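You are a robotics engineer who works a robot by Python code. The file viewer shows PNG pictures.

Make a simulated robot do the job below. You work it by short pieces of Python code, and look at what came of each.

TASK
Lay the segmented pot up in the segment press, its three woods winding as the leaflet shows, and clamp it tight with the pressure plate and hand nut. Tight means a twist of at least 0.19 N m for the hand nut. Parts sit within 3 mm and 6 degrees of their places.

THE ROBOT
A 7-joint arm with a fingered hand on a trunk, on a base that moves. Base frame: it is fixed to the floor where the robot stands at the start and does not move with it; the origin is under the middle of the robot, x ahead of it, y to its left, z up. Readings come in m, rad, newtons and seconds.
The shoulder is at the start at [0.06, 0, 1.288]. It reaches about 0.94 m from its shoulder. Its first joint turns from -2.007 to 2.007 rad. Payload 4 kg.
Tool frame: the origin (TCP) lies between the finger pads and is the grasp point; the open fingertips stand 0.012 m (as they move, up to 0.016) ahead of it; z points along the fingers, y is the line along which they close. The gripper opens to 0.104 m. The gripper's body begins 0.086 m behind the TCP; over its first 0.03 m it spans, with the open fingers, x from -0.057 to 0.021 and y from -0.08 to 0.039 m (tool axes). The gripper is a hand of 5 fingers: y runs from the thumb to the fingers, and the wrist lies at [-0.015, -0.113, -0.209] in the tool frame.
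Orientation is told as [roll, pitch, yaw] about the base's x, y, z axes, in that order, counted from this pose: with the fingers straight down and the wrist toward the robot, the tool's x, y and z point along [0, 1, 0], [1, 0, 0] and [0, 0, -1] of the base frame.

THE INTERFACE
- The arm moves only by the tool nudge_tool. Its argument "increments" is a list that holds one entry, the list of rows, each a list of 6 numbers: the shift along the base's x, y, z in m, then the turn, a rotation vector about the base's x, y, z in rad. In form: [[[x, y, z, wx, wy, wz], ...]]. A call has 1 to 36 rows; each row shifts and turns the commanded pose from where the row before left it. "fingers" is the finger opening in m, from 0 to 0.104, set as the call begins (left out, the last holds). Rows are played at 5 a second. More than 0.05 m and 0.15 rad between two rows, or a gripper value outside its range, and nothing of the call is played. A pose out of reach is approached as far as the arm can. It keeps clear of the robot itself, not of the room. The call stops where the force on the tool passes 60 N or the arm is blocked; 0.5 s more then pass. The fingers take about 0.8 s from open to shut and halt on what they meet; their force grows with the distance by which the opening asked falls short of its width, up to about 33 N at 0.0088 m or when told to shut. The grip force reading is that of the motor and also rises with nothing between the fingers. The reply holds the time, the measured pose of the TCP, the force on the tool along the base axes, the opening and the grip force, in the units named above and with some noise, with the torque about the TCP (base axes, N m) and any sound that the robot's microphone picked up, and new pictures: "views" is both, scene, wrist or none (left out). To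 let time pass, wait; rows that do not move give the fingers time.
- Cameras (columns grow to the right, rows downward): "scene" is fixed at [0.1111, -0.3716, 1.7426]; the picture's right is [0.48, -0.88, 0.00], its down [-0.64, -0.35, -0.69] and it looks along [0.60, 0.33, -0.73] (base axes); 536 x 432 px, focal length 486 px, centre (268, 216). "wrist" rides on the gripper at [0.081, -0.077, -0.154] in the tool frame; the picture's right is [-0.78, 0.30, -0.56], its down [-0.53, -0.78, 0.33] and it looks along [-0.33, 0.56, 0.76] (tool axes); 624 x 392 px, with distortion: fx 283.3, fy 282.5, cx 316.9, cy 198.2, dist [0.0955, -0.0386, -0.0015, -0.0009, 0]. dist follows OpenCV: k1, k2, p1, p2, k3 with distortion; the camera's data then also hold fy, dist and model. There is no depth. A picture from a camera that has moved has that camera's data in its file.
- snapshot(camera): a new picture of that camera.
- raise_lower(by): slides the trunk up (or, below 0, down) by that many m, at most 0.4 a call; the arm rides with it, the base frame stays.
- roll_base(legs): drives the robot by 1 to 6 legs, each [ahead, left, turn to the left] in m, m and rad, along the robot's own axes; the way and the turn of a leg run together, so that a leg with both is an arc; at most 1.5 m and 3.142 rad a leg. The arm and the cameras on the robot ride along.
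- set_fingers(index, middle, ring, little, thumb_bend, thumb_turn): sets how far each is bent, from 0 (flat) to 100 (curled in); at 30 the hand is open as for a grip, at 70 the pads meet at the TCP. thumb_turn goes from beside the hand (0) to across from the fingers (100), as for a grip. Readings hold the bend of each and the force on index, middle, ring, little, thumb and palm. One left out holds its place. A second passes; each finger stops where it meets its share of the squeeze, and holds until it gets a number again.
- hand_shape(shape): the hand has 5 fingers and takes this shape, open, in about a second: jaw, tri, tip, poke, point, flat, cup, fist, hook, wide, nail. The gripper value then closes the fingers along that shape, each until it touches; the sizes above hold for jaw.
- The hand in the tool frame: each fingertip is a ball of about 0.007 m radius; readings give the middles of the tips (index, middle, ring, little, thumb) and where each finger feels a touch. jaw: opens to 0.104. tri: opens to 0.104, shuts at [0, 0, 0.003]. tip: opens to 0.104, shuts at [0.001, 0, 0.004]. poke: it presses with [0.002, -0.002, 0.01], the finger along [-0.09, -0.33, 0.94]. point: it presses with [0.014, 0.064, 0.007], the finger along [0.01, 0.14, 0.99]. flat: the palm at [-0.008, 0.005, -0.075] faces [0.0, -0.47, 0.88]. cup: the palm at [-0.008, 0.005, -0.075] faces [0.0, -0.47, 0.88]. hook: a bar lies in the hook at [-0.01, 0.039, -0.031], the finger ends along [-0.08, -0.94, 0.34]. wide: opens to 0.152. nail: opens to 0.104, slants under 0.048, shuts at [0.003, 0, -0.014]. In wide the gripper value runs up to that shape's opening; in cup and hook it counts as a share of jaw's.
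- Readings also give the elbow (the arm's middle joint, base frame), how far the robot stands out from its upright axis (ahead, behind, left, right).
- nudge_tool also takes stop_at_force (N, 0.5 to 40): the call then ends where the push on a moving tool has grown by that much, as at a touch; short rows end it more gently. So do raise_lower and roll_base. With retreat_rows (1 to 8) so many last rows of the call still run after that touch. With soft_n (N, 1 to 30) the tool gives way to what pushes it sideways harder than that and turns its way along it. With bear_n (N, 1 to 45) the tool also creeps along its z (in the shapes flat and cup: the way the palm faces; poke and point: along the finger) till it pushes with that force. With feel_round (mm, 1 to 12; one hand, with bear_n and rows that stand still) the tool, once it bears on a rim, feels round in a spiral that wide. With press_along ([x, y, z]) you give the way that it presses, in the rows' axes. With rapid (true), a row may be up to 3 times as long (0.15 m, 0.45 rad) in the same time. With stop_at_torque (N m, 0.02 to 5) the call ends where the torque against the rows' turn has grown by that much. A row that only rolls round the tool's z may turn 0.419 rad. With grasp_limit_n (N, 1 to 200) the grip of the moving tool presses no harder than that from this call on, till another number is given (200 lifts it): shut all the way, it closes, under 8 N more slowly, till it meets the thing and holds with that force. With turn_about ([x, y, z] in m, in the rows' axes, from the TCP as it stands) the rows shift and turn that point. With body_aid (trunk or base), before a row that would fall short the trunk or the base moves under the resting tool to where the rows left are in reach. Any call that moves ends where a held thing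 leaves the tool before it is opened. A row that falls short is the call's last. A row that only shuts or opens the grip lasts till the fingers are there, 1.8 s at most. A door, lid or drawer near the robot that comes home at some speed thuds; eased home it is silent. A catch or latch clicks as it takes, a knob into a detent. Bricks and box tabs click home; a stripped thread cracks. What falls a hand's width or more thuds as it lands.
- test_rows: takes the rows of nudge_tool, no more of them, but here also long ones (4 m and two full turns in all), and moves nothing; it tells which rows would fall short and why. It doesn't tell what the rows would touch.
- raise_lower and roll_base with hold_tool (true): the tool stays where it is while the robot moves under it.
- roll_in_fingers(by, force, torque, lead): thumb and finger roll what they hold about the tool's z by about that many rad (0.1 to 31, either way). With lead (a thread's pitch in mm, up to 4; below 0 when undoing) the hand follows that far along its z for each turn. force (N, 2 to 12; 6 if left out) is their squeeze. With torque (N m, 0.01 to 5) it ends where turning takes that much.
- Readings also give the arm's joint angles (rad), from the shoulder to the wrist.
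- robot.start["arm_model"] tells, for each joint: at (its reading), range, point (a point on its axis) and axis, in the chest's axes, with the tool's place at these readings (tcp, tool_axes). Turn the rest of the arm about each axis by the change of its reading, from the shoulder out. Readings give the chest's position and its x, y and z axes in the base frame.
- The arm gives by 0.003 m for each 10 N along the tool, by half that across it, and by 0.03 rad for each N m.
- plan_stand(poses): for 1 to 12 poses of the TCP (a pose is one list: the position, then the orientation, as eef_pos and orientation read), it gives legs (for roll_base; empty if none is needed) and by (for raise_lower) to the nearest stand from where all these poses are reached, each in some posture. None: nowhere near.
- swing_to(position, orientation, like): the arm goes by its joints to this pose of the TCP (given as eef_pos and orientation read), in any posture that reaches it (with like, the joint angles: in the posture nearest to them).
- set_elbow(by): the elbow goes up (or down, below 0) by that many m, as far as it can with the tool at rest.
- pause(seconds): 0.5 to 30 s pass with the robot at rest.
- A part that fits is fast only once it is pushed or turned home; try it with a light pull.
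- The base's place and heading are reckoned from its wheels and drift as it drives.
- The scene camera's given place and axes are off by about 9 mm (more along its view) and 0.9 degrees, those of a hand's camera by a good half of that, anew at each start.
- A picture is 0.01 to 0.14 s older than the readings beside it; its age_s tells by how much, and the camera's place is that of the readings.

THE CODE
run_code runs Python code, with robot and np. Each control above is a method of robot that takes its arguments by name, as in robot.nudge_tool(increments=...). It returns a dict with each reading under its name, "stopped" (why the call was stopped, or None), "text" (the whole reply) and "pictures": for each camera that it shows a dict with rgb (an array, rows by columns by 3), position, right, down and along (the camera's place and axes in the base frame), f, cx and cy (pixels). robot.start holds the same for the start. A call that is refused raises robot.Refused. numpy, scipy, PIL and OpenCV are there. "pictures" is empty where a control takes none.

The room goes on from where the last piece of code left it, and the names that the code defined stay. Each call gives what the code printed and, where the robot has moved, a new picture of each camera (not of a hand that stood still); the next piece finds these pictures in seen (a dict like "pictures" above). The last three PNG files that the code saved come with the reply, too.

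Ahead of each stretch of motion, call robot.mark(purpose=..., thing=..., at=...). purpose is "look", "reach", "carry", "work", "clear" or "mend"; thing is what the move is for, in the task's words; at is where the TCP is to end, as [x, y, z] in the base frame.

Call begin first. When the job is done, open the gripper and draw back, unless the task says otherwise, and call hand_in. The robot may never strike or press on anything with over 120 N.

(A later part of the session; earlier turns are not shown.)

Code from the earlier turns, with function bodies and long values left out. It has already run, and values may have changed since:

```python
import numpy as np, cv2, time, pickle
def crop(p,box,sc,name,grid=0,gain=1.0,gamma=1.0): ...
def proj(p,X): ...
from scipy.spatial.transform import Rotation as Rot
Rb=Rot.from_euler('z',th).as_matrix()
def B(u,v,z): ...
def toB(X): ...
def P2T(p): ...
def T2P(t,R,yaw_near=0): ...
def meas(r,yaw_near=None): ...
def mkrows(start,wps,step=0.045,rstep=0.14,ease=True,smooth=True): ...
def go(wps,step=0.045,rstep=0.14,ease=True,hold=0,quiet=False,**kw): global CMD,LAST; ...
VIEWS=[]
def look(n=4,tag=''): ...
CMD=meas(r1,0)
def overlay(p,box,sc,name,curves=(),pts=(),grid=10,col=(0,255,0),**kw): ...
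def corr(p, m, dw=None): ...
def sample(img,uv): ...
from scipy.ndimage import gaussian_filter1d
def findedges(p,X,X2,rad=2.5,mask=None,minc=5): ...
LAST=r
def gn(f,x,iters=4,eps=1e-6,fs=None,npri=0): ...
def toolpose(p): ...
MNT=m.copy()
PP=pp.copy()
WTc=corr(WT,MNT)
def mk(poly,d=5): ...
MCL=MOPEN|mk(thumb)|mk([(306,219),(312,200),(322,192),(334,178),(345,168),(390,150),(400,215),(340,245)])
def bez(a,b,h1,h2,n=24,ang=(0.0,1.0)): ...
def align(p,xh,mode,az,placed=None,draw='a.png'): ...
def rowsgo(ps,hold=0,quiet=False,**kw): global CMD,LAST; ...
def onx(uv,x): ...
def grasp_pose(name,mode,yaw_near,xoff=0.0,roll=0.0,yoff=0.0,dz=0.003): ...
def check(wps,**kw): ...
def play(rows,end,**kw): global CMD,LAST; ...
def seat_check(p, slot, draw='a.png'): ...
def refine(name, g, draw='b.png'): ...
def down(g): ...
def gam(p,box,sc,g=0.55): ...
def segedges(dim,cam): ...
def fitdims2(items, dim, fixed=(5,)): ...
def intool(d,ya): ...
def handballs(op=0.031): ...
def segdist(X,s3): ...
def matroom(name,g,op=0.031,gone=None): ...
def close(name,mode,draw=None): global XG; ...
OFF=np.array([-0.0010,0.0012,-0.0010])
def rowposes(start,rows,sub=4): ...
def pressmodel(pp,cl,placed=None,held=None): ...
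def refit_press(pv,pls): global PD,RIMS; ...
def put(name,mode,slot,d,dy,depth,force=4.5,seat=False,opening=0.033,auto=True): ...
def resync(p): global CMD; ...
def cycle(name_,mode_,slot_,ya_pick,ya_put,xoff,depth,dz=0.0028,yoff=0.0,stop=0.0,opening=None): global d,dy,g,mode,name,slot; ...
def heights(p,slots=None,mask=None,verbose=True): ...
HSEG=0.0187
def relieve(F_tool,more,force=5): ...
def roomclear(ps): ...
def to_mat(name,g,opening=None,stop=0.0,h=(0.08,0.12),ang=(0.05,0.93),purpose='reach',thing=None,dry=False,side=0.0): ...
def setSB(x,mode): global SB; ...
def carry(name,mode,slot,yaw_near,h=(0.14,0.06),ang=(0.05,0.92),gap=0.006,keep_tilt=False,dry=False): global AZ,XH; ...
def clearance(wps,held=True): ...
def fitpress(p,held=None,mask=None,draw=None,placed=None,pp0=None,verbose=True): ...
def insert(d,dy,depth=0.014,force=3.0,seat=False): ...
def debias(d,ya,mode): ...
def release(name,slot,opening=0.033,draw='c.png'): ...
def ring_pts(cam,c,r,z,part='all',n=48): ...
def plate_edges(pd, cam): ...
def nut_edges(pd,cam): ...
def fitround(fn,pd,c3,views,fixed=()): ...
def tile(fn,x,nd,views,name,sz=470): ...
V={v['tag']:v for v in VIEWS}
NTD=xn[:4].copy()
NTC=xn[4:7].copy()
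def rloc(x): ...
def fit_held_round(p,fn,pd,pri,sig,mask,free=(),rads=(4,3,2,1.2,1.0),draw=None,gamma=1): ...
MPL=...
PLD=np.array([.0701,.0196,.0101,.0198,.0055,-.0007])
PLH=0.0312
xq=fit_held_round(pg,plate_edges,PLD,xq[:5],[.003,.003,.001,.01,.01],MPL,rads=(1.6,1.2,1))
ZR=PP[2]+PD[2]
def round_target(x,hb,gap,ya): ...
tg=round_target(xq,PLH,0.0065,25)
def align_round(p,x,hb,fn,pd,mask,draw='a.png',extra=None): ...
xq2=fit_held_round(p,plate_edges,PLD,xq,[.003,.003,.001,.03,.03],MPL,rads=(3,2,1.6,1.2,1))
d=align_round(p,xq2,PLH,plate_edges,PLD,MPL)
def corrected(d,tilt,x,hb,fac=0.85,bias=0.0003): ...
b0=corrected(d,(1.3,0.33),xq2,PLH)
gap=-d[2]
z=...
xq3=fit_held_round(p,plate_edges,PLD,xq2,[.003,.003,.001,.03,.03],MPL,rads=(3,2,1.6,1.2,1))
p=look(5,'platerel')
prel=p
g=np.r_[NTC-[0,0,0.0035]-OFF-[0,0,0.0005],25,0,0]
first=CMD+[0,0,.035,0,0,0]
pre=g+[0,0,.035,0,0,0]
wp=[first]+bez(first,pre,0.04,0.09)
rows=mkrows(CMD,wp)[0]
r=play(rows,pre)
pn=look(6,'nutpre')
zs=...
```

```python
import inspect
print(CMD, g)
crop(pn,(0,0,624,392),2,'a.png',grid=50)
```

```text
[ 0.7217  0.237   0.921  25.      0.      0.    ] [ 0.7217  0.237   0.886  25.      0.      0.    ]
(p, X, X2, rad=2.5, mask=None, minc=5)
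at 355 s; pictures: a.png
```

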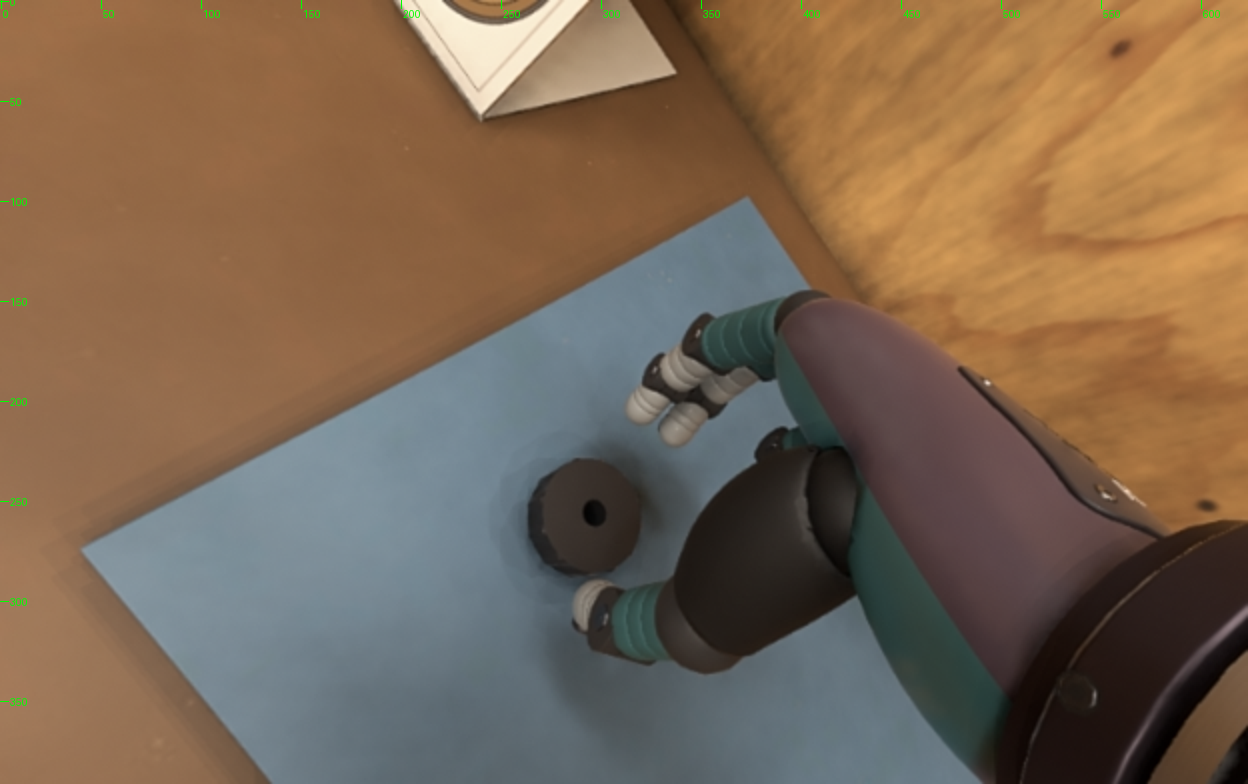

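```python
c=corr(pn,MNT); cl=toB(c['position'])
x=np.array(NTC,float).copy()
for rad in (5,3,2,1.2,1.0):
    P,Q,W=nut_edges(NTD,cl-x)
    uv,n,w=findedges(c,(P+x)@Rb.T,(Q+x)@Rb.T,rad,None,minc=1.5)
    f=lambda y:np.r_[((proj(c,(P+y)@Rb.T)-uv)*n).sum(1)*w/.35,(y-NTC)/[.01,.01,.0007]]
    x,r_,cov=gn(f,x,2,fs=max(.8,rad*.8),npri=3)
print(x,(x-NTC)*1000,np.sqrt(np.diag(cov))*1000)
tp=T2P(*toolpose(pn),CMD[3]);print('toolpose',tp,'meas',meas(LAST),'cmd',CMD)
dd=(x-NTC)-(tp[:3]-CMD[:3]-OFF);print('dd',dd*1000)
overlay(pn,(250,215,340,305),10,'a.png',pts=proj(c,(P+x)@Rb.T),grid=10,gamma=.6)
print(LAST['fingertips'],LAST['text'])
NX=x.copy()
```

```text
[0.7217 0.2379 0.8891] [ 1.0076 -0.221   0.0931] [0.2053 0.0922 0.3893]
toolpose [ 0.7195  0.2384  0.9226 25.1086  0.3163  0.1034] meas [ 0.7164  0.2385  0.9225 25.2762  0.3438  0.1146] cmd [ 0.7217  0.237   0.921  25.      0.      0.    ]
dd [ 2.2436 -0.461  -2.5246]
[[0.0092, 0.0357, 0.0039], [-0.0083, 0.0364, 0.004], [-0.0249, -0.0071, -0.0549], [-0.0359, -0.0077, -0.0616], [0.0002, -0.0365, 0.0023]] t: 354.8
eef_pos: [0.7521, -0.067, 0.9225]
orientation: [0.002, -0.006, 0.031]
contact_force: [1.0, 0.2, 0.6]
torque: [-0.01, 0.0, 0.03]
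gripper_width: 0.0577
gripper_force: 0.0
shape: tri
bend: [48.0, 47.0, 95.0, 96.0, 48.0, 100.0]
finger forces: [0.0, 0.0, 0.0, 0.1, 0.1, 0.1]
fingertips: [[0.0092, 0.0357, 0.0039], [-0.0083, 0.0364, 0.004], [-0.0249, -0.0071, -0.0549], [-0.0359, -0.0077, -0.0616], [0.0002, -0.0365, 0.0023]]
joint angles: [0.51, 0.792, 0.527, 1.922, -0.592, -0.042, -0.077]
elbow: [0.4362, -0.0939, 1.4222]
joints allow a turn about the tool's z of: [3.84, -3.316]
trunk travel left (down, up): [-0.753, 0.237]
robot x, y, heading: [0.2357, 0.1305, -0.419]
stands out: [0.625, 0.276, 0.276, 0.276]
chest position: [0.2348, 0.1309, 1.1733]
chest axes: [[0.9126, -0.4088, -0.0016], [0.4088, 0.9126, -0.0003], [0.0015, -0.0004, 1.0]]
at 355 s; pictures: a.png
```

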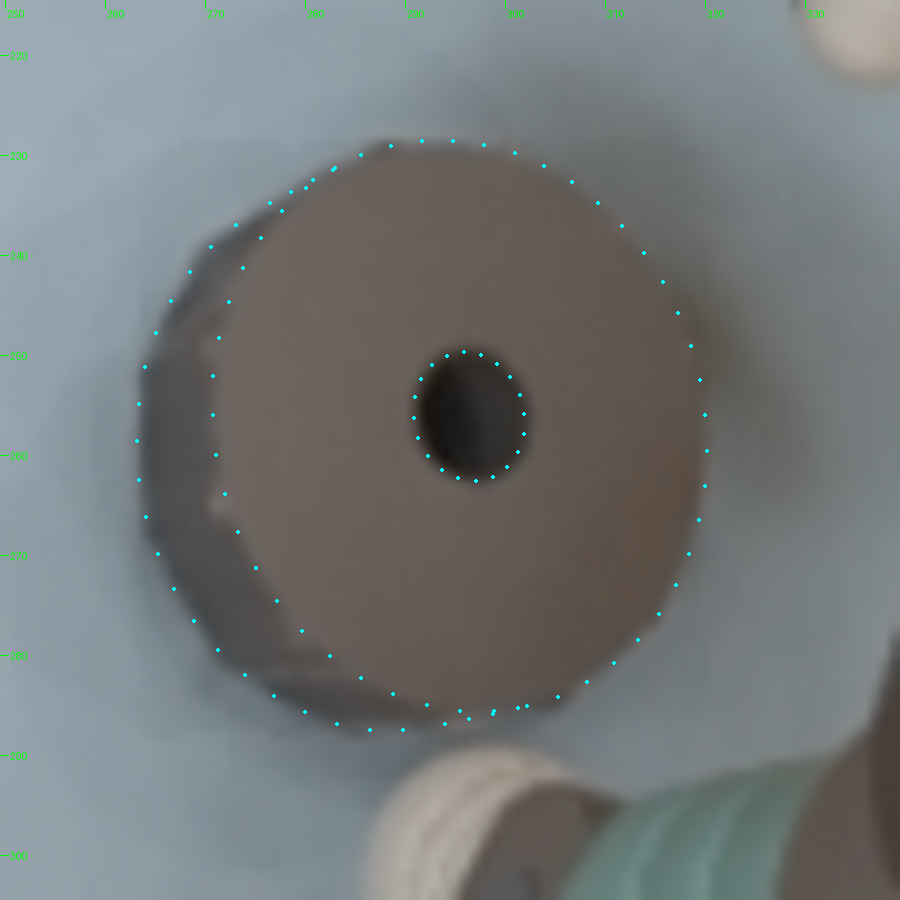

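```python
g2=g.copy(); g2[:3]+=dd*[1,1,.8]
print(g2)
robot.mark(purpose='reach',thing='hand nut',at=[float(v) for v in B(*g2[:3])])
m1=g2.copy();m1[2]+=0.017
m2=g2.copy();m2[2]+=0.005
r=rowsgo([m1,m2,g2],hold=1)
pn2=look(3,'nutat')
c=corr(pn2,MNT); cl=toB(c['position'])
x=NX.copy()
MN=mk(np.array([[0,0],[1,0],[1,1]]),1)
tp=T2P(*toolpose(pn2),CMD[3]);print('toolpose',tp)
P,Q,W=nut_edges(NTD,cl-x)
overlay(pn2,(230,170,400,330),5,'a.png',pts=proj(c,(P+x)@Rb.T),grid=10,gamma=.7)
```

```text
[ 0.7239  0.2365  0.884  25.      0.      0.    ]
t 355.9 stop: None | pose [ 0.7199  0.2369  0.8853 25.2762  0.3438  0.1146] | F [0.3, -0.1, 0.3] T [-0.01, 0.0, 0.02] | w 0.0577 gf 0.0 ff [0.0, 0.0, 0.0, 0.0, 0.1, 0.0] | q [0.422, 0.869, 0.412, 1.892, -0.679, -0.134, 0.014]
    ["joints allow a turn about the tool's z of: [3.84, -3.316]"]
toolpose [ 0.7215  0.2383  0.8849 25.12    0.3149  0.0761]
at 356 s; pictures: scene, wrist, a.png
```

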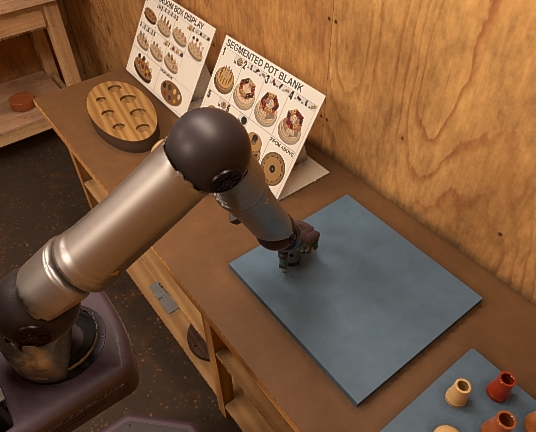

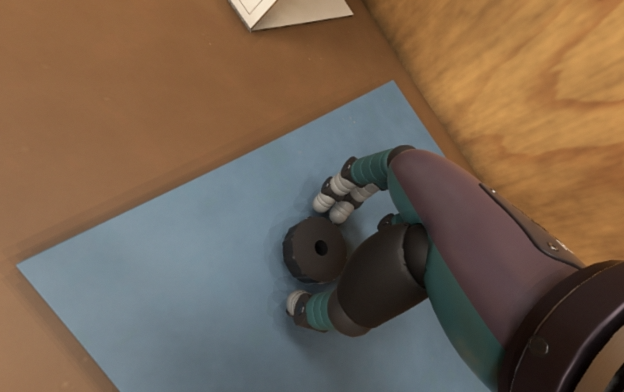

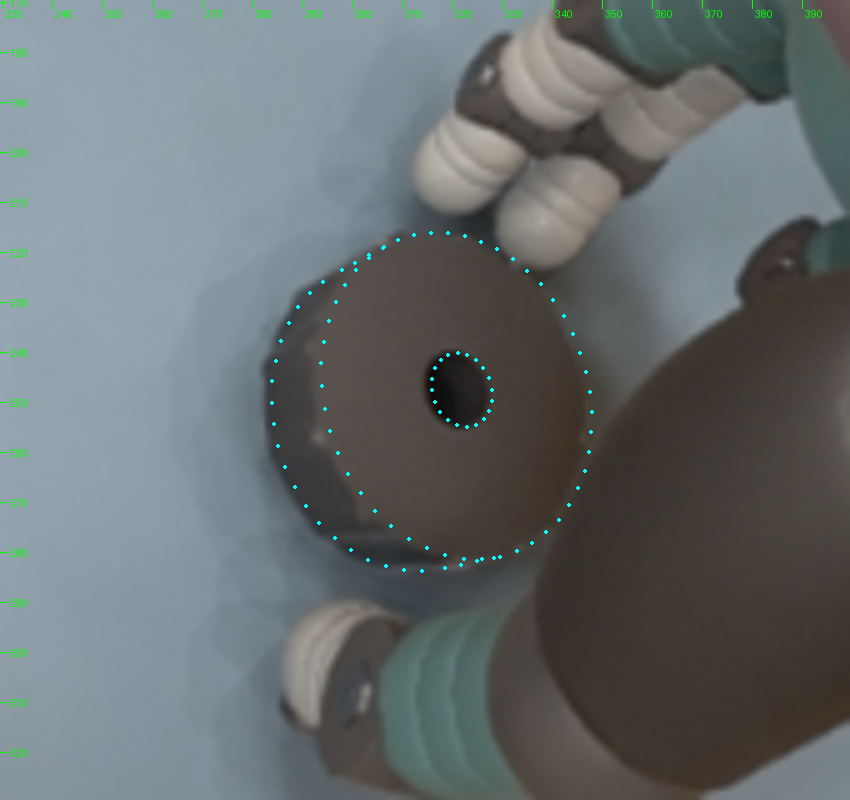

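```python
r=rowsgo([CMD.copy()],fingers=0.0,grasp_limit_n=14)
print(r['fingertips'])
pn3=look(4,'nutheld')
MNU=mk(np.array([[305,170],[345,165],[360,215],[338,232],[322,222],[308,216]]),2)|mk(np.array([[285,283],[300,275],[330,280],[336,270],[350,245],[380,220],[420,220],[420,340],[285,340]]),2)
xN=fit_held_round(pn3,nut_edges,NTD,np.r_[0,0.0007,-0.004,0,0],[.003,.003,.002,.02,.02],MNU,draw='a.png',gamma=.6)
crop(pn3,(230,170,400,330),5,'b.png',grid=10,gamma=.7)
for ya in (60,80,100,115,130):
    tg=round_target(xN,0.023,0.006,ya)
    print(ya,tg,roomclear([tg]))
```

```text
t 357.5 stop: None | pose [ 0.7198  0.2369  0.8854 25.2762  0.3438  0.1146] | F [0.2, 0.1, -0.3] T [-0.01, -0.01, 0.01] | w 0.0361 gf 14.6 ff [7.2, 6.3, 0.0, 0.1, 13.2, 0.1] | q [0.421, 0.869, 0.41, 1.892, -0.679, -0.134, 0.016]
    ['mean force: [0.01, 0.02, -0.02]', 'touch: [[0.0078, 0.0212, 0.0043], [-0.0063, 0.0193, 0.0042], -, -, [0.0005, -0.0229, 0.0032]]', "joints allow a turn about the tool's z of: [3.84, -3.316]"]
[[0.0079, 0.0251, 0.0044], [-0.0099, 0.0236, 0.0036], [-0.0245, -0.0068, -0.0606], [-0.0356, -0.007, -0.0677], [0.0001, -0.0277, 0.0031]]
held [ 2.0558 -1.5714 -6.2141] [ 0.1965 -0.5361] [] sd [0.2441 0.2818 0.5764] [0.6745 0.5547] n 57 med 0.19 in 0.81
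60 [ 0.6794  0.6582  1.0079 60.      0.      0.    ] [0.1691 0.3276]
80 [ 0.6791  0.659   1.0079 80.      0.      0.    ] [0.1694 0.3326]
100 [  0.6785   0.6597   1.0079 100.       0.       0.    ] [0.1699 0.3021]
115 [  0.678    0.66     1.0079 115.       0.       0.    ] [0.1704 0.2757]
130 [  0.6774   0.6602   1.0079 130.       0.       0.    ] [0.1709 0.2535]
at 358 s; pictures: scene, wrist, a.png, b.png
```

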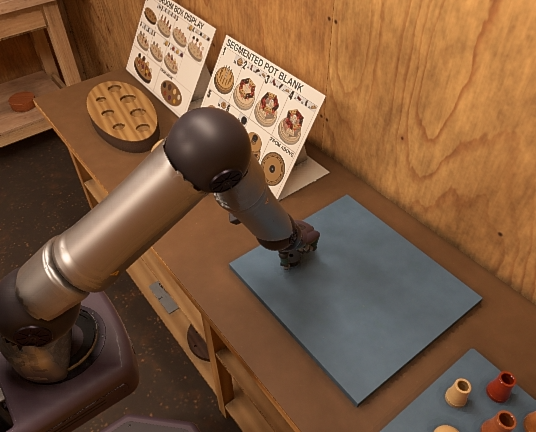

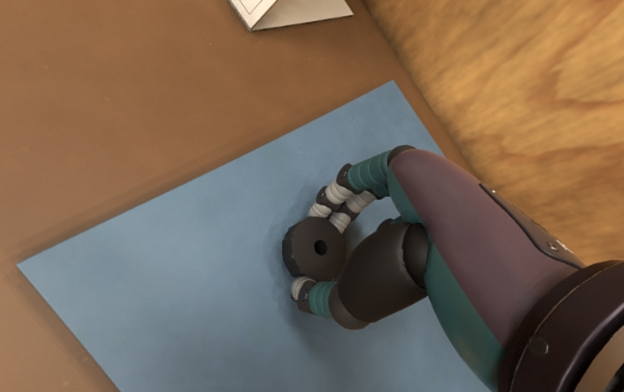

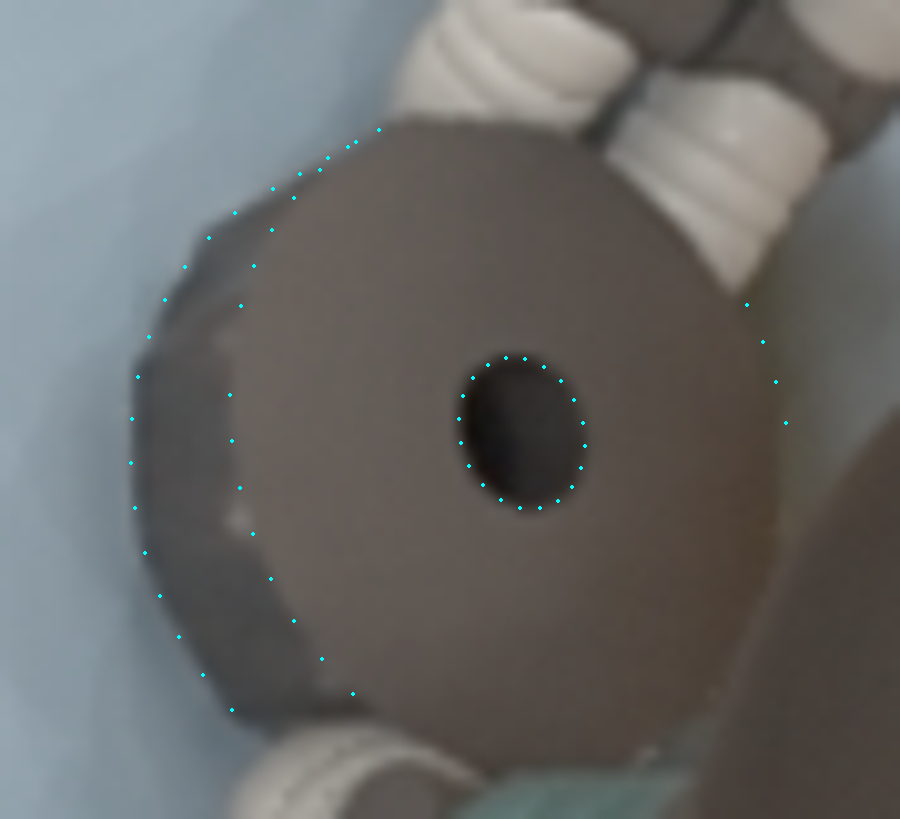

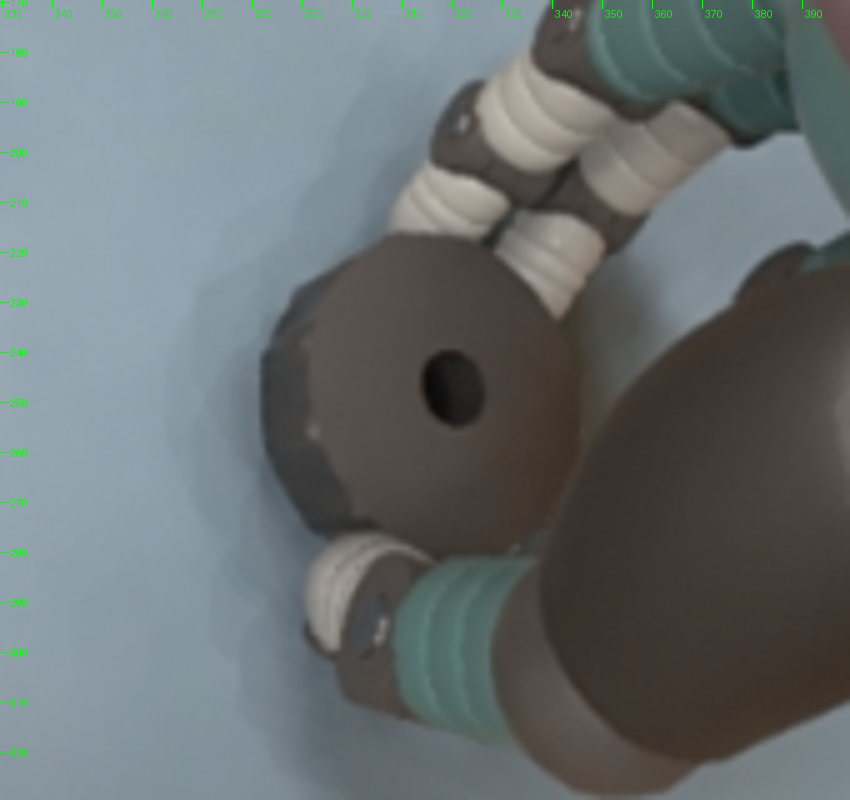

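```python
xN=fit_held_round(pn3,nut_edges,NTD,np.r_[0.001,-0.0007,-0.0042,0,0],[.001,.001,.0004,.008,.008],MNU,free=(0,1,2),draw='a.png',gamma=.6)
NTD2=np.array(NTD,float);NTD2[:3]=xN[5:];xN=xN[:5]
for ya in (100,115,125,135):
    tg=round_target(xN,0.023,0.007,ya)
    path=bez(CMD,tg,0.14,0.05)
    rows,end=mkrows(CMD,path)
    ps=rowposes(CMD,rows) if False else None
    print(ya,len(rows),roomclear(path))
    e=tg.copy();e[3]=ya-90;e2=tg.copy();e2[3]=-55
    rows2,_=mkrows(tg,[e,e2],rstep=0.4,ease=False)
    rows1,_=mkrows(CMD,path,step=.1,rstep=.3)
    print(robot.test_rows(increments=[rows1+rows2])['text'][:600],len(rows1),len(rows2))
```

```text
held [ 0.9984 -0.484  -4.2181] [ 0.0217 -0.1879] [22.3563 13.9398  5.2303] sd [0.2175 0.2117 0.3836] [0.4191 0.3759] n 58 med 0.09 in 0.84
100 12 [0.1477 0.2818]
every row is in reach
fingertips at the last pose, as now bent (base frame): [[0.895, 0.312, 1.008], [0.877, 0.31, 1.008], [0.855, 0.337, 1.073], [0.844, 0.336, 1.079], [0.876, 0.363, 1.009]] 6 7
115 14 [0.1477 0.276 ]
every row is in reach
fingertips at the last pose, as now bent (base frame): [[0.895, 0.313, 1.008], [0.877, 0.31, 1.008], [0.855, 0.337, 1.073], [0.844, 0.336, 1.079], [0.876, 0.363, 1.009]] 7 8
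125 15 [0.1478 0.2604]
every row is in reach
fingertips at the last pose, as now bent (base frame): [[0.895, 0.313, 1.008], [0.877, 0.31, 1.008], [0.855, 0.338, 1.073], [0.844, 0.337, 1.079], [0.876, 0.363, 1.009]] 8 8
135 16 [0.1478 0.2472]
every row is in reach
fingertips at the last pose, as now bent (base frame): [[0.895, 0.313, 1.008], [0.877, 0.311, 1.008], [0.855, 0.338, 1.073], [0.844, 0.337, 1.079], [0.876, 0.363, 1.009]] 8 9
at 358 s; pictures: scene, wrist, a.png
```

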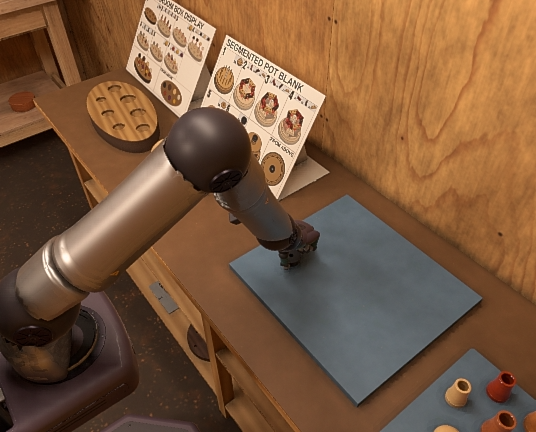

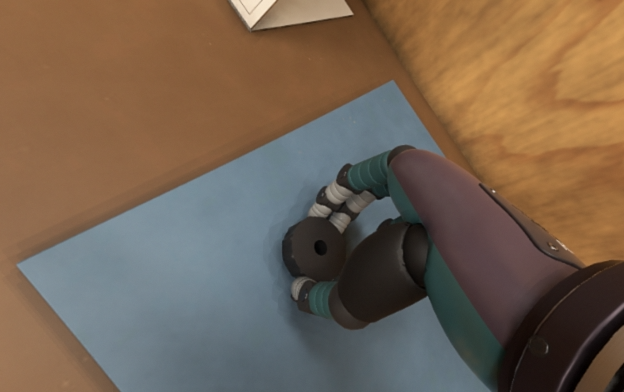

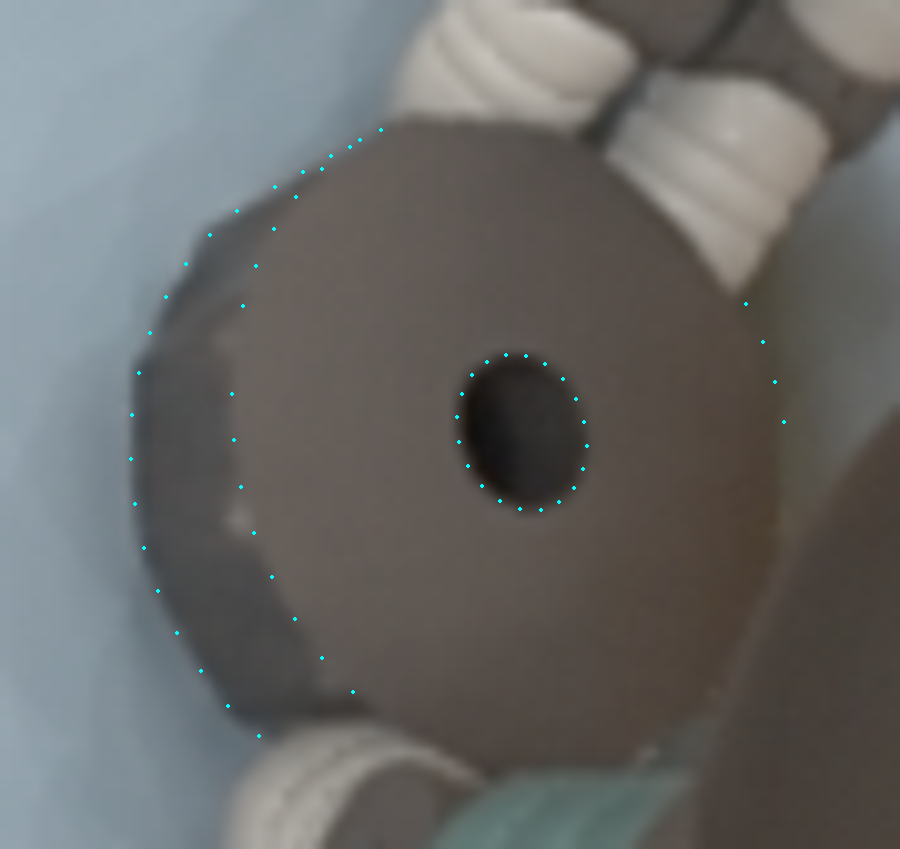

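```python
HB=0.023
tg=round_target(xN,HB,0.008,120)
path=bez(CMD,tg,0.15,0.05)
print(np.round(np.array(path)[[2,6,12,16,19,21,22,23]],4))
robot.mark(purpose='carry',thing='hand nut',at=[float(v) for v in B(*tg[:3])])
r=go(path,step=0.04,rstep=0.13,hold=1)
pn4=look(4,'nutover')
crop(pn4,(180,130,440,380),4,'b.png',grid=20,gamma=.8)
xN2=fit_held_round(pn4,nut_edges,NTD2,xN,[.001,.001,.0004,.015,.015],MNU,draw='a.png',gamma=.6)
```

```text
[[  0.722    0.2546   0.9346  29.082    0.       0.    ]
 [  0.7144   0.3233   0.9852  44.5305   0.       0.    ]
 [  0.6979   0.4739   1.0273  78.4238   0.       0.    ]
 [  0.6871   0.5718   1.0347 100.4695   0.       0.    ]
 [  0.681    0.6273   1.0302 112.963    0.       0.    ]
 [  0.6785   0.6503   1.0228 118.1308   0.       0.    ]
 [  0.6778   0.6565   1.0178 119.519    0.       0.    ]
 [  0.6776   0.6586   1.0119 120.       0.       0.    ]]
t 361.6 stop: None | pose [  0.6745   0.6591   1.013  119.8715  -0.1719   0.2865] | F [-0.4, -0.5, -0.8] T [0.0, -0.04, -0.02] | w 0.0356 gf 14.0 ff [7.0, 6.6, 0.1, 0.0, 13.2, 0.1] | q [-0.173, 1.365, 1.332, 0.899, -0.67, 1.232, -1.185]
    ['touch: [[0.0075, 0.0201, 0.004], [-0.0067, 0.0195, 0.0036], -, -, [0.0009, -0.0222, 0.0026]]', "joints allow a turn about the tool's z of: [3.491, -0.524]"]
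held [ 1.0521 -0.4183 -4.0548] [ 0.2679 -0.7755] [] sd [0.1451 0.1707 0.3245] [0.4965 0.4413] n 59 med 0.12 in 0.83
at 362 s; pictures: scene, wrist, b.png, a.png
```

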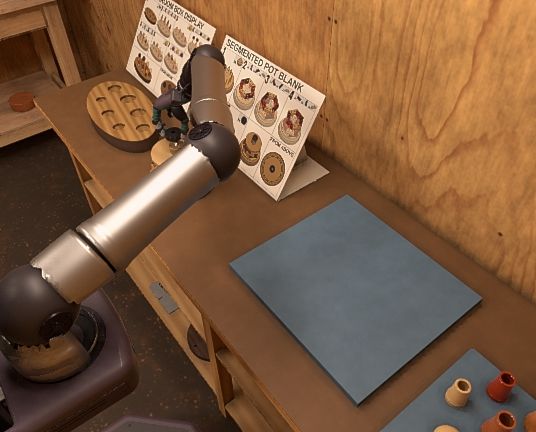

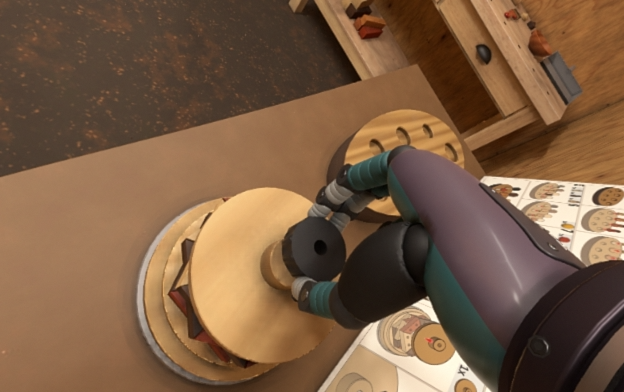

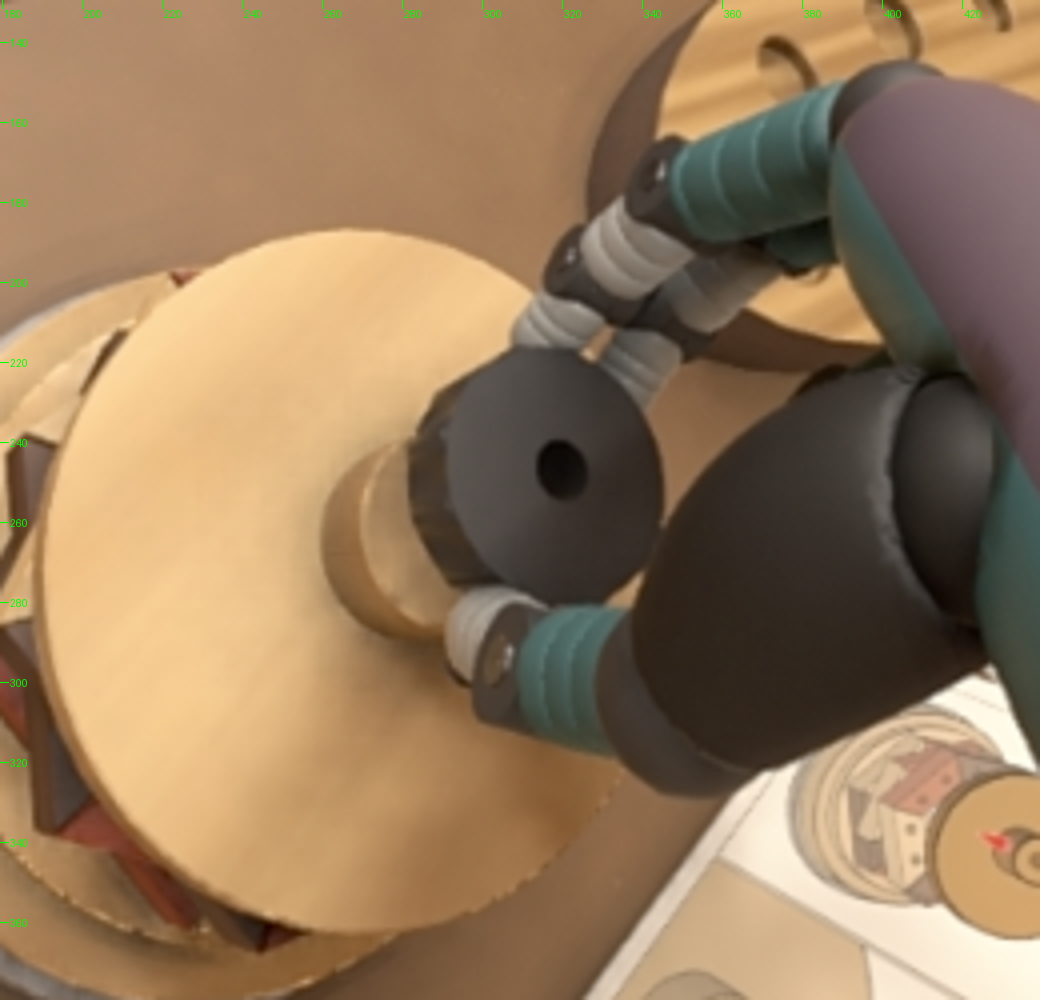

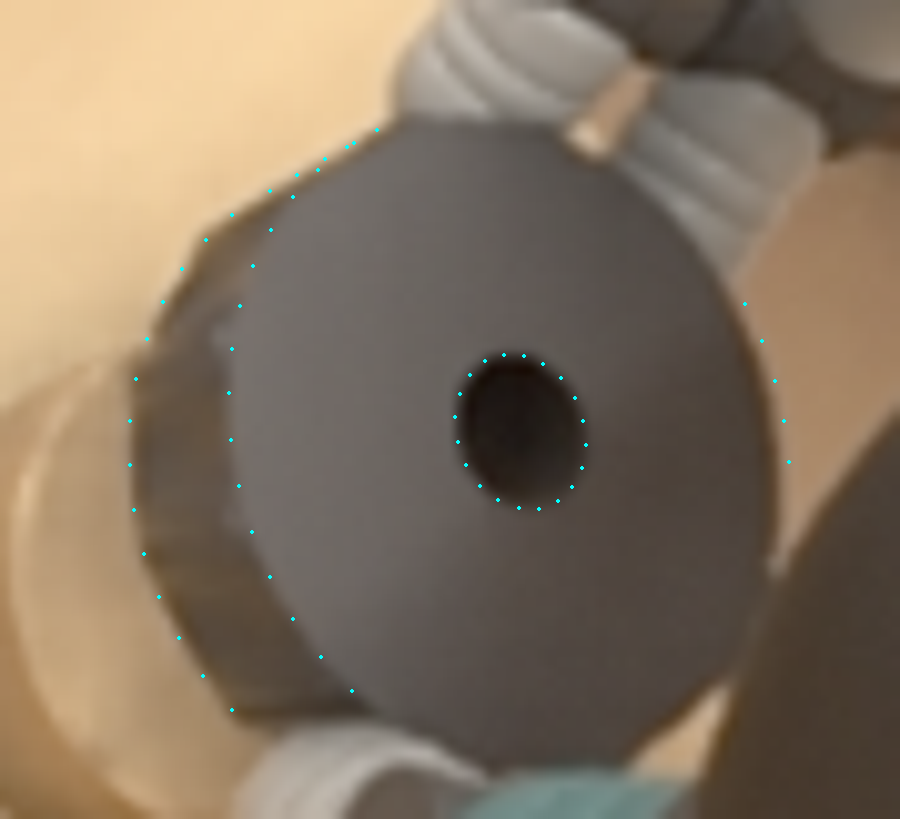

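```python
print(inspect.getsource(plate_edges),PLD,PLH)
def fitplate(p,mask,x0=None,pd=None,sig=(.006,.006,.001,.004,.004),draw=None):
    c=corr(p,MNT);cl=toB(c['position']);pd=PLD if pd is None else pd
    x0=np.r_[PP[:2],0.975,0,0] if x0 is None else x0;x=x0.copy()
    def mv(P,x): return (P@Rot.from_rotvec([x[3],x[4],0]).as_matrix().T+x[:3])@Rb.T
    for rad in(6,4,3,2,1.2,1.0):
        P,Q,W=plate_edges(pd,cl-x[:3]);uv,n,w=findedges(c,mv(P,x),mv(Q,x),rad,mask,minc=2.0);w=w*W
        f=lambda y:np.r_[((proj(c,mv(P,y))-uv)*n).sum(1)*w/.35,(y-x0)/np.array(sig)]
        x,r_,cov=gn(f,x,2,fs=max(.8,rad*.8),npri=5)
    e=np.abs(r_[:-5][w>0])*.35/w[w>0];p['plpts']=proj(c,mv(P,x))[w>0]
    print('plate',(x[:3]-np.r_[PP[:2],0.975])*1000,np.degrees(x[3:]),'sd',np.sqrt(np.diag(cov))[:3]*1000,'n',(w>0).sum(),'med %.2f in %.2f'%(np.median(e),(e<.5).mean()))
    p['plhull']=cv2.convexHull(proj(c,mv(plate_edges(pd,cl-x[:3])[0],x)).astype(np.float32))[:,0]
    return x
def nuthull(x):
    Rl,tl=rloc(x);P,_,_=nut_edges(NTD2,Rl.T@(WTc['position']-tl));return cv2.convexHull(proj(WTc,P@Rl.T+tl).astype(np.float32))[:,0]
MH=MNU|MCL|mk(nuthull(xN2),4)
xpl=fitplate(pn4,MH)
xpr=fitpress(pn4,mask=MH|mk(pn4['plhull'],3))
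overlay(pn4,(125,175,360,392),4.5,'a.png',pts=np.vstack([pn4['plpts'],pn4['ppts']]),grid=0)
t,R=toolpose(pn4);Rl,tl=rloc(xN2);nb=toB(t+R@tl+R@Rl@[0,0,-HB]);print('nut bottom',(nb-np.r_[PP[:2],ZR])*1000,'axis',toB((R@Rl)[:,2]))
print('prel');
crop(prel,(125,130,420,392),3.5,'b.png',grid=20)
```

```text
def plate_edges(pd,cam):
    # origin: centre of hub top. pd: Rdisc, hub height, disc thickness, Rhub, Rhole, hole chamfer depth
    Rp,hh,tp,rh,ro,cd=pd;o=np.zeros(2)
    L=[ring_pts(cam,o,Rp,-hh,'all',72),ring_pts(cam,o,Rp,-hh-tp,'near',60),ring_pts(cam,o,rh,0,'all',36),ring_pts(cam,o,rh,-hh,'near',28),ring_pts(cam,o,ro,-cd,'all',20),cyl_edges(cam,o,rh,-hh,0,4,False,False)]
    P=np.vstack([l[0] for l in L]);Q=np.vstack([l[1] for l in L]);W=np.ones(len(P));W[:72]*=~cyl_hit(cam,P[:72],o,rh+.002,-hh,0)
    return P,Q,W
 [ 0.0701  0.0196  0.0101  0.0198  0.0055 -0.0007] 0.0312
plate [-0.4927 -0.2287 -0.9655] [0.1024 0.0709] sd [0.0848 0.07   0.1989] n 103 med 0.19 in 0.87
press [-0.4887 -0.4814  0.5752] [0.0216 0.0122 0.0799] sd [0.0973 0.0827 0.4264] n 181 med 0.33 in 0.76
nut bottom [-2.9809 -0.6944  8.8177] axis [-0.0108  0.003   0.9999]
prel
at 362 s; pictures: a.png, b.png
```

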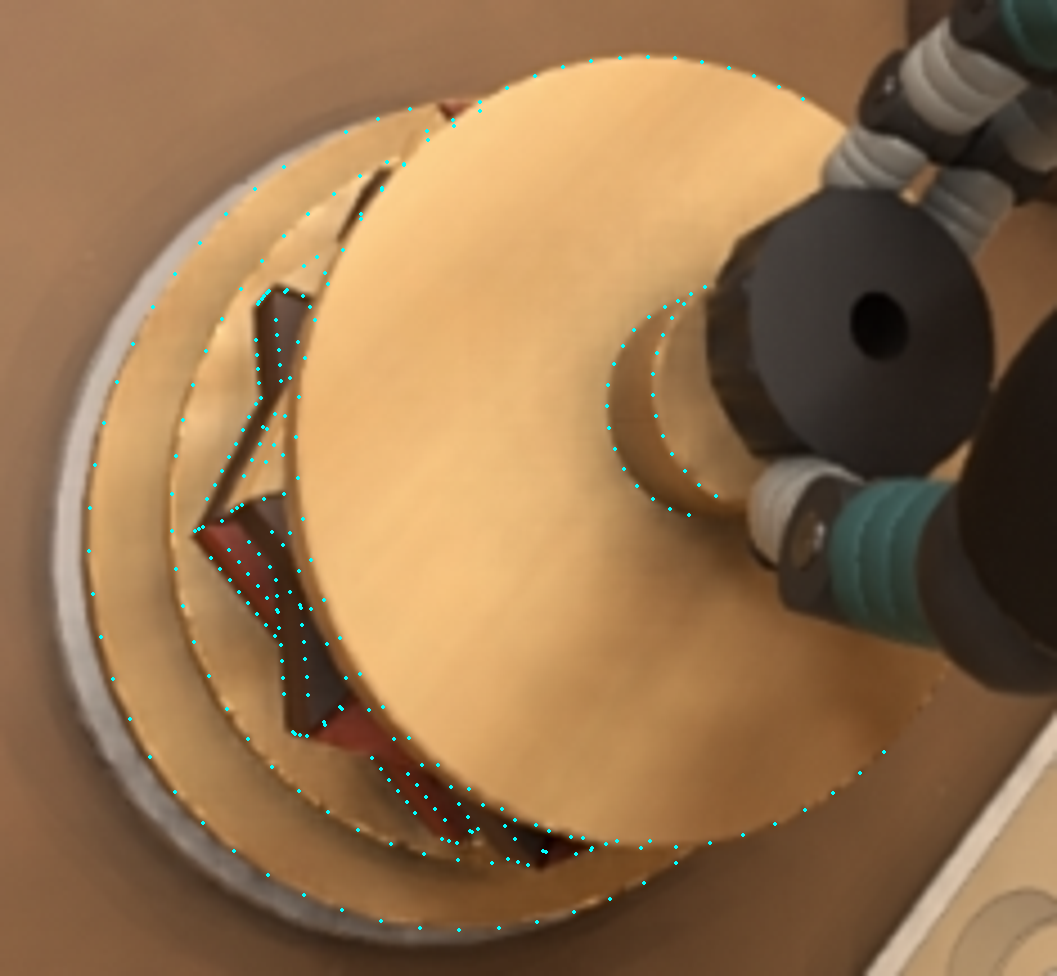

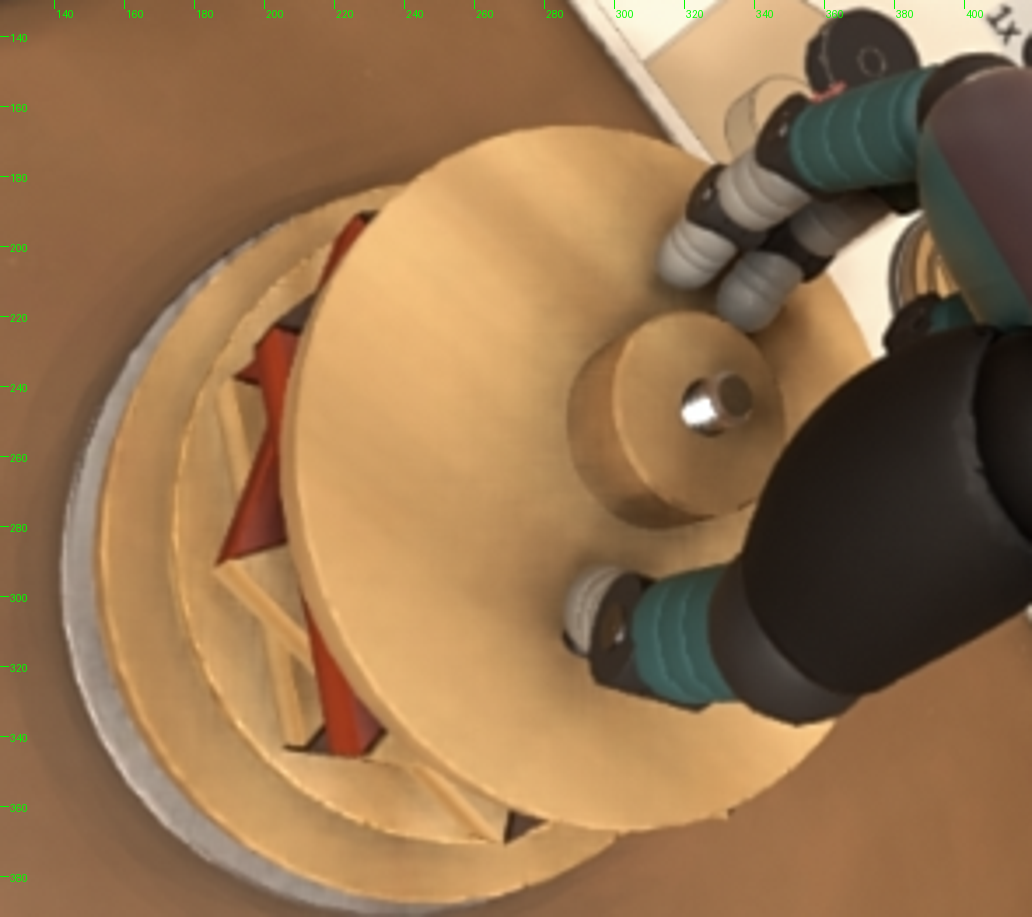

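```python
def nutneed(p,x,draw='a.png'):
    MH=MNU|MCL|mk(nuthull(x),4)
    xpl=fitplate(p,MH);xpr=fitpress(p,mask=MH|mk(p['plhull'],3))
    t,R=toolpose(p);Rl,tl=rloc(x);nb=toB(t+R@tl+R@Rl@[0,0,-HB]);ax=toB((R@Rl)[:,2])
    top=np.r_[(xpl[:2]+PP[:2]+xpr[:2])/2,ZR+((xpl[2]-0.974)+xpr[2])/2]
    d=top-nb;tilt=np.degrees(np.cross(ax,[0,0,1]))[:2]
    print('need',d*1000,'tilt',tilt)
    if draw:
        allp=np.vstack([p['plpts'],p['ppts']]);overlay(p,(125,150,380,392),4,draw,pts=allp,grid=0)
    return d,tilt
xNm=(xN+xN2)/2
d,tilt=nutneed(pn4,xNm,None)
tg=corrected(d,tilt*.7,xNm,HB,fac=0.9,bias=0.0)
tg[2]+=d[2]+0.0025
m=tg.copy();m[2]+=0.002
r=rowsgo([m,tg],hold=1)
pn5=look(4,'nutover2')
d,tilt=nutneed(pn5,xNm)
```

```text
plate [-0.4927 -0.2287 -0.9655] [0.1024 0.0709] sd [0.0848 0.07   0.1989] n 103 med 0.19 in 0.87
press [-0.4887 -0.4814  0.5752] [0.0216 0.0122 0.0799] sd [0.0973 0.0827 0.4264] n 181 med 0.33 in 0.76
need [ 2.5772  0.3701 -8.5934] tilt [0.213  0.3037]
t 362.4 stop: None | pose [  0.6761   0.6586   1.0073 119.8142   0.1719   0.5157] | F [0.3, -0.5, 0.4] T [0.0, 0.02, 0.01] | w 0.0356 gf 13.6 ff [7.5, 6.2, 0.0, 0.1, 13.5, 0.0] | q [-0.178, 1.379, 1.33, 0.88, -0.667, 1.236, -1.199]
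    ['touch: [[0.0081, 0.0208, 0.0043], [-0.0069, 0.02, 0.0044], -, -, [0.0025, -0.0233, 0.003]]', "joints allow a turn about the tool's z of: [3.491, -0.524]"]
plate [ 0.5643 -1.3272  0.5514] [0.0899 0.0458] sd [0.0826 0.0679 0.1882] n 102 med 0.14 in 0.91
press [ 0.6448 -1.4854  1.3123] [0.0161 0.0083 0.0688] sd [0.0981 0.0828 0.4362] n 179 med 0.34 in 0.74
need [ 0.1429 -0.008  -2.9975] tilt [-0.0304 -0.11  ]
at 362 s; pictures: scene, wrist, a.png
```

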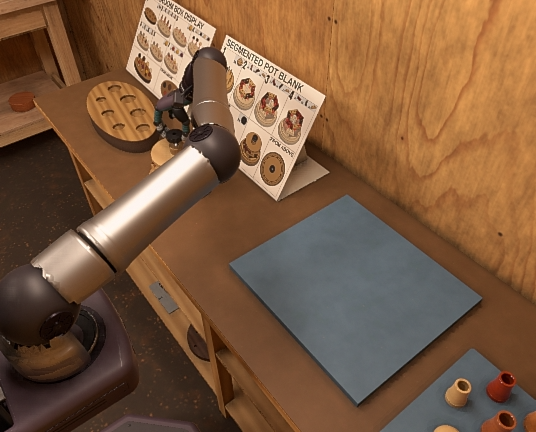

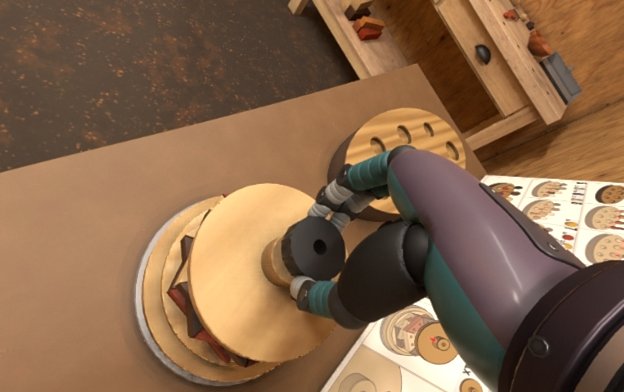

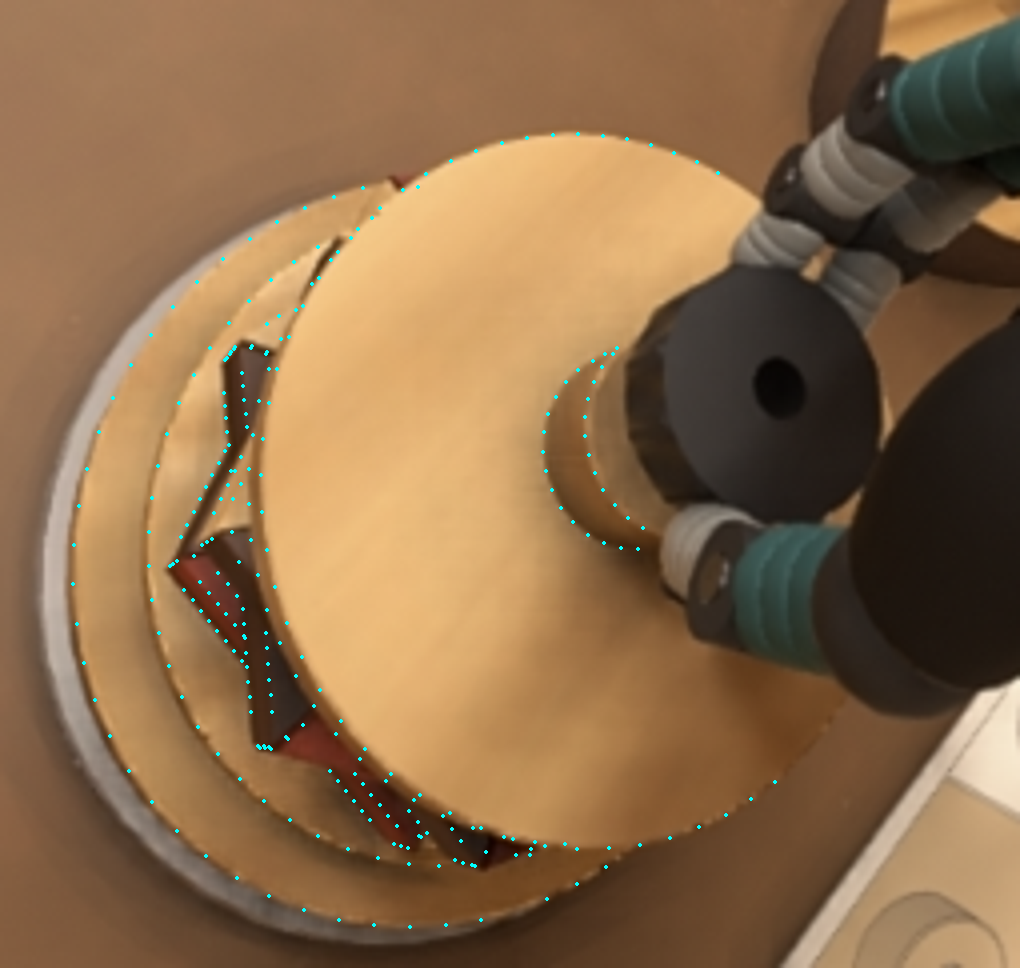

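```python
tq=CMD.copy();tq[2]-=0.004
robot.mark(purpose='carry',thing='hand nut',at=[float(v) for v in B(*tq[:3])])
C0=CMD.copy()
r=rowsgo([CMD.copy()],hold=5,bear_n=4)
pn6=look(4,'nutset')
xN3=fit_held_round(pn6,nut_edges,NTD2,xNm,[.001,.001,.0006,.015,.015],MNU)
d,tilt=nutneed(pn6,xN3)
```

```text
t 363.8 stop: None | pose [  0.6766   0.6597   1.0014 119.7569   0.4011   0.3438] | F [0.4, 1.6, 5.1] T [0.02, 0.0, 0.01] | w 0.0361 gf 14.0 ff [8.6, 7.3, 0.0, 0.0, 14.1, 0.1] | q [-0.176, 1.389, 1.325, 0.881, -0.667, 1.223, -1.206]
    ['mean force: [0.18, 0.08, 0.32]', 'touch: [[0.0082, 0.0206, 0.0039], [-0.0069, 0.0198, 0.0042], -, -, [0.001, -0.0227, 0.003]]', "joints allow a turn about the tool's z of: [3.491, -0.524]"]
held [ 0.632  -0.2072 -4.2545] [ 0.1324 -0.8033] [] sd [0.1805 0.2189 0.427 ] [0.5058 0.4517] n 57 med 0.10 in 0.82
plate [-0.2632  0.1678 -0.5053] [0.0392 0.0831] sd [0.0832 0.0677 0.1827] n 99 med 0.17 in 0.91
press [-0.1435 -0.1052  0.6312] [0.0316 0.0102 0.0775] sd [0.0945 0.0799 0.3867] n 182 med 0.34 in 0.75
need [-0.4185 -0.5988  3.5934] tilt [-0.3597  0.2167]
at 364 s; pictures: scene, wrist, a.png
```

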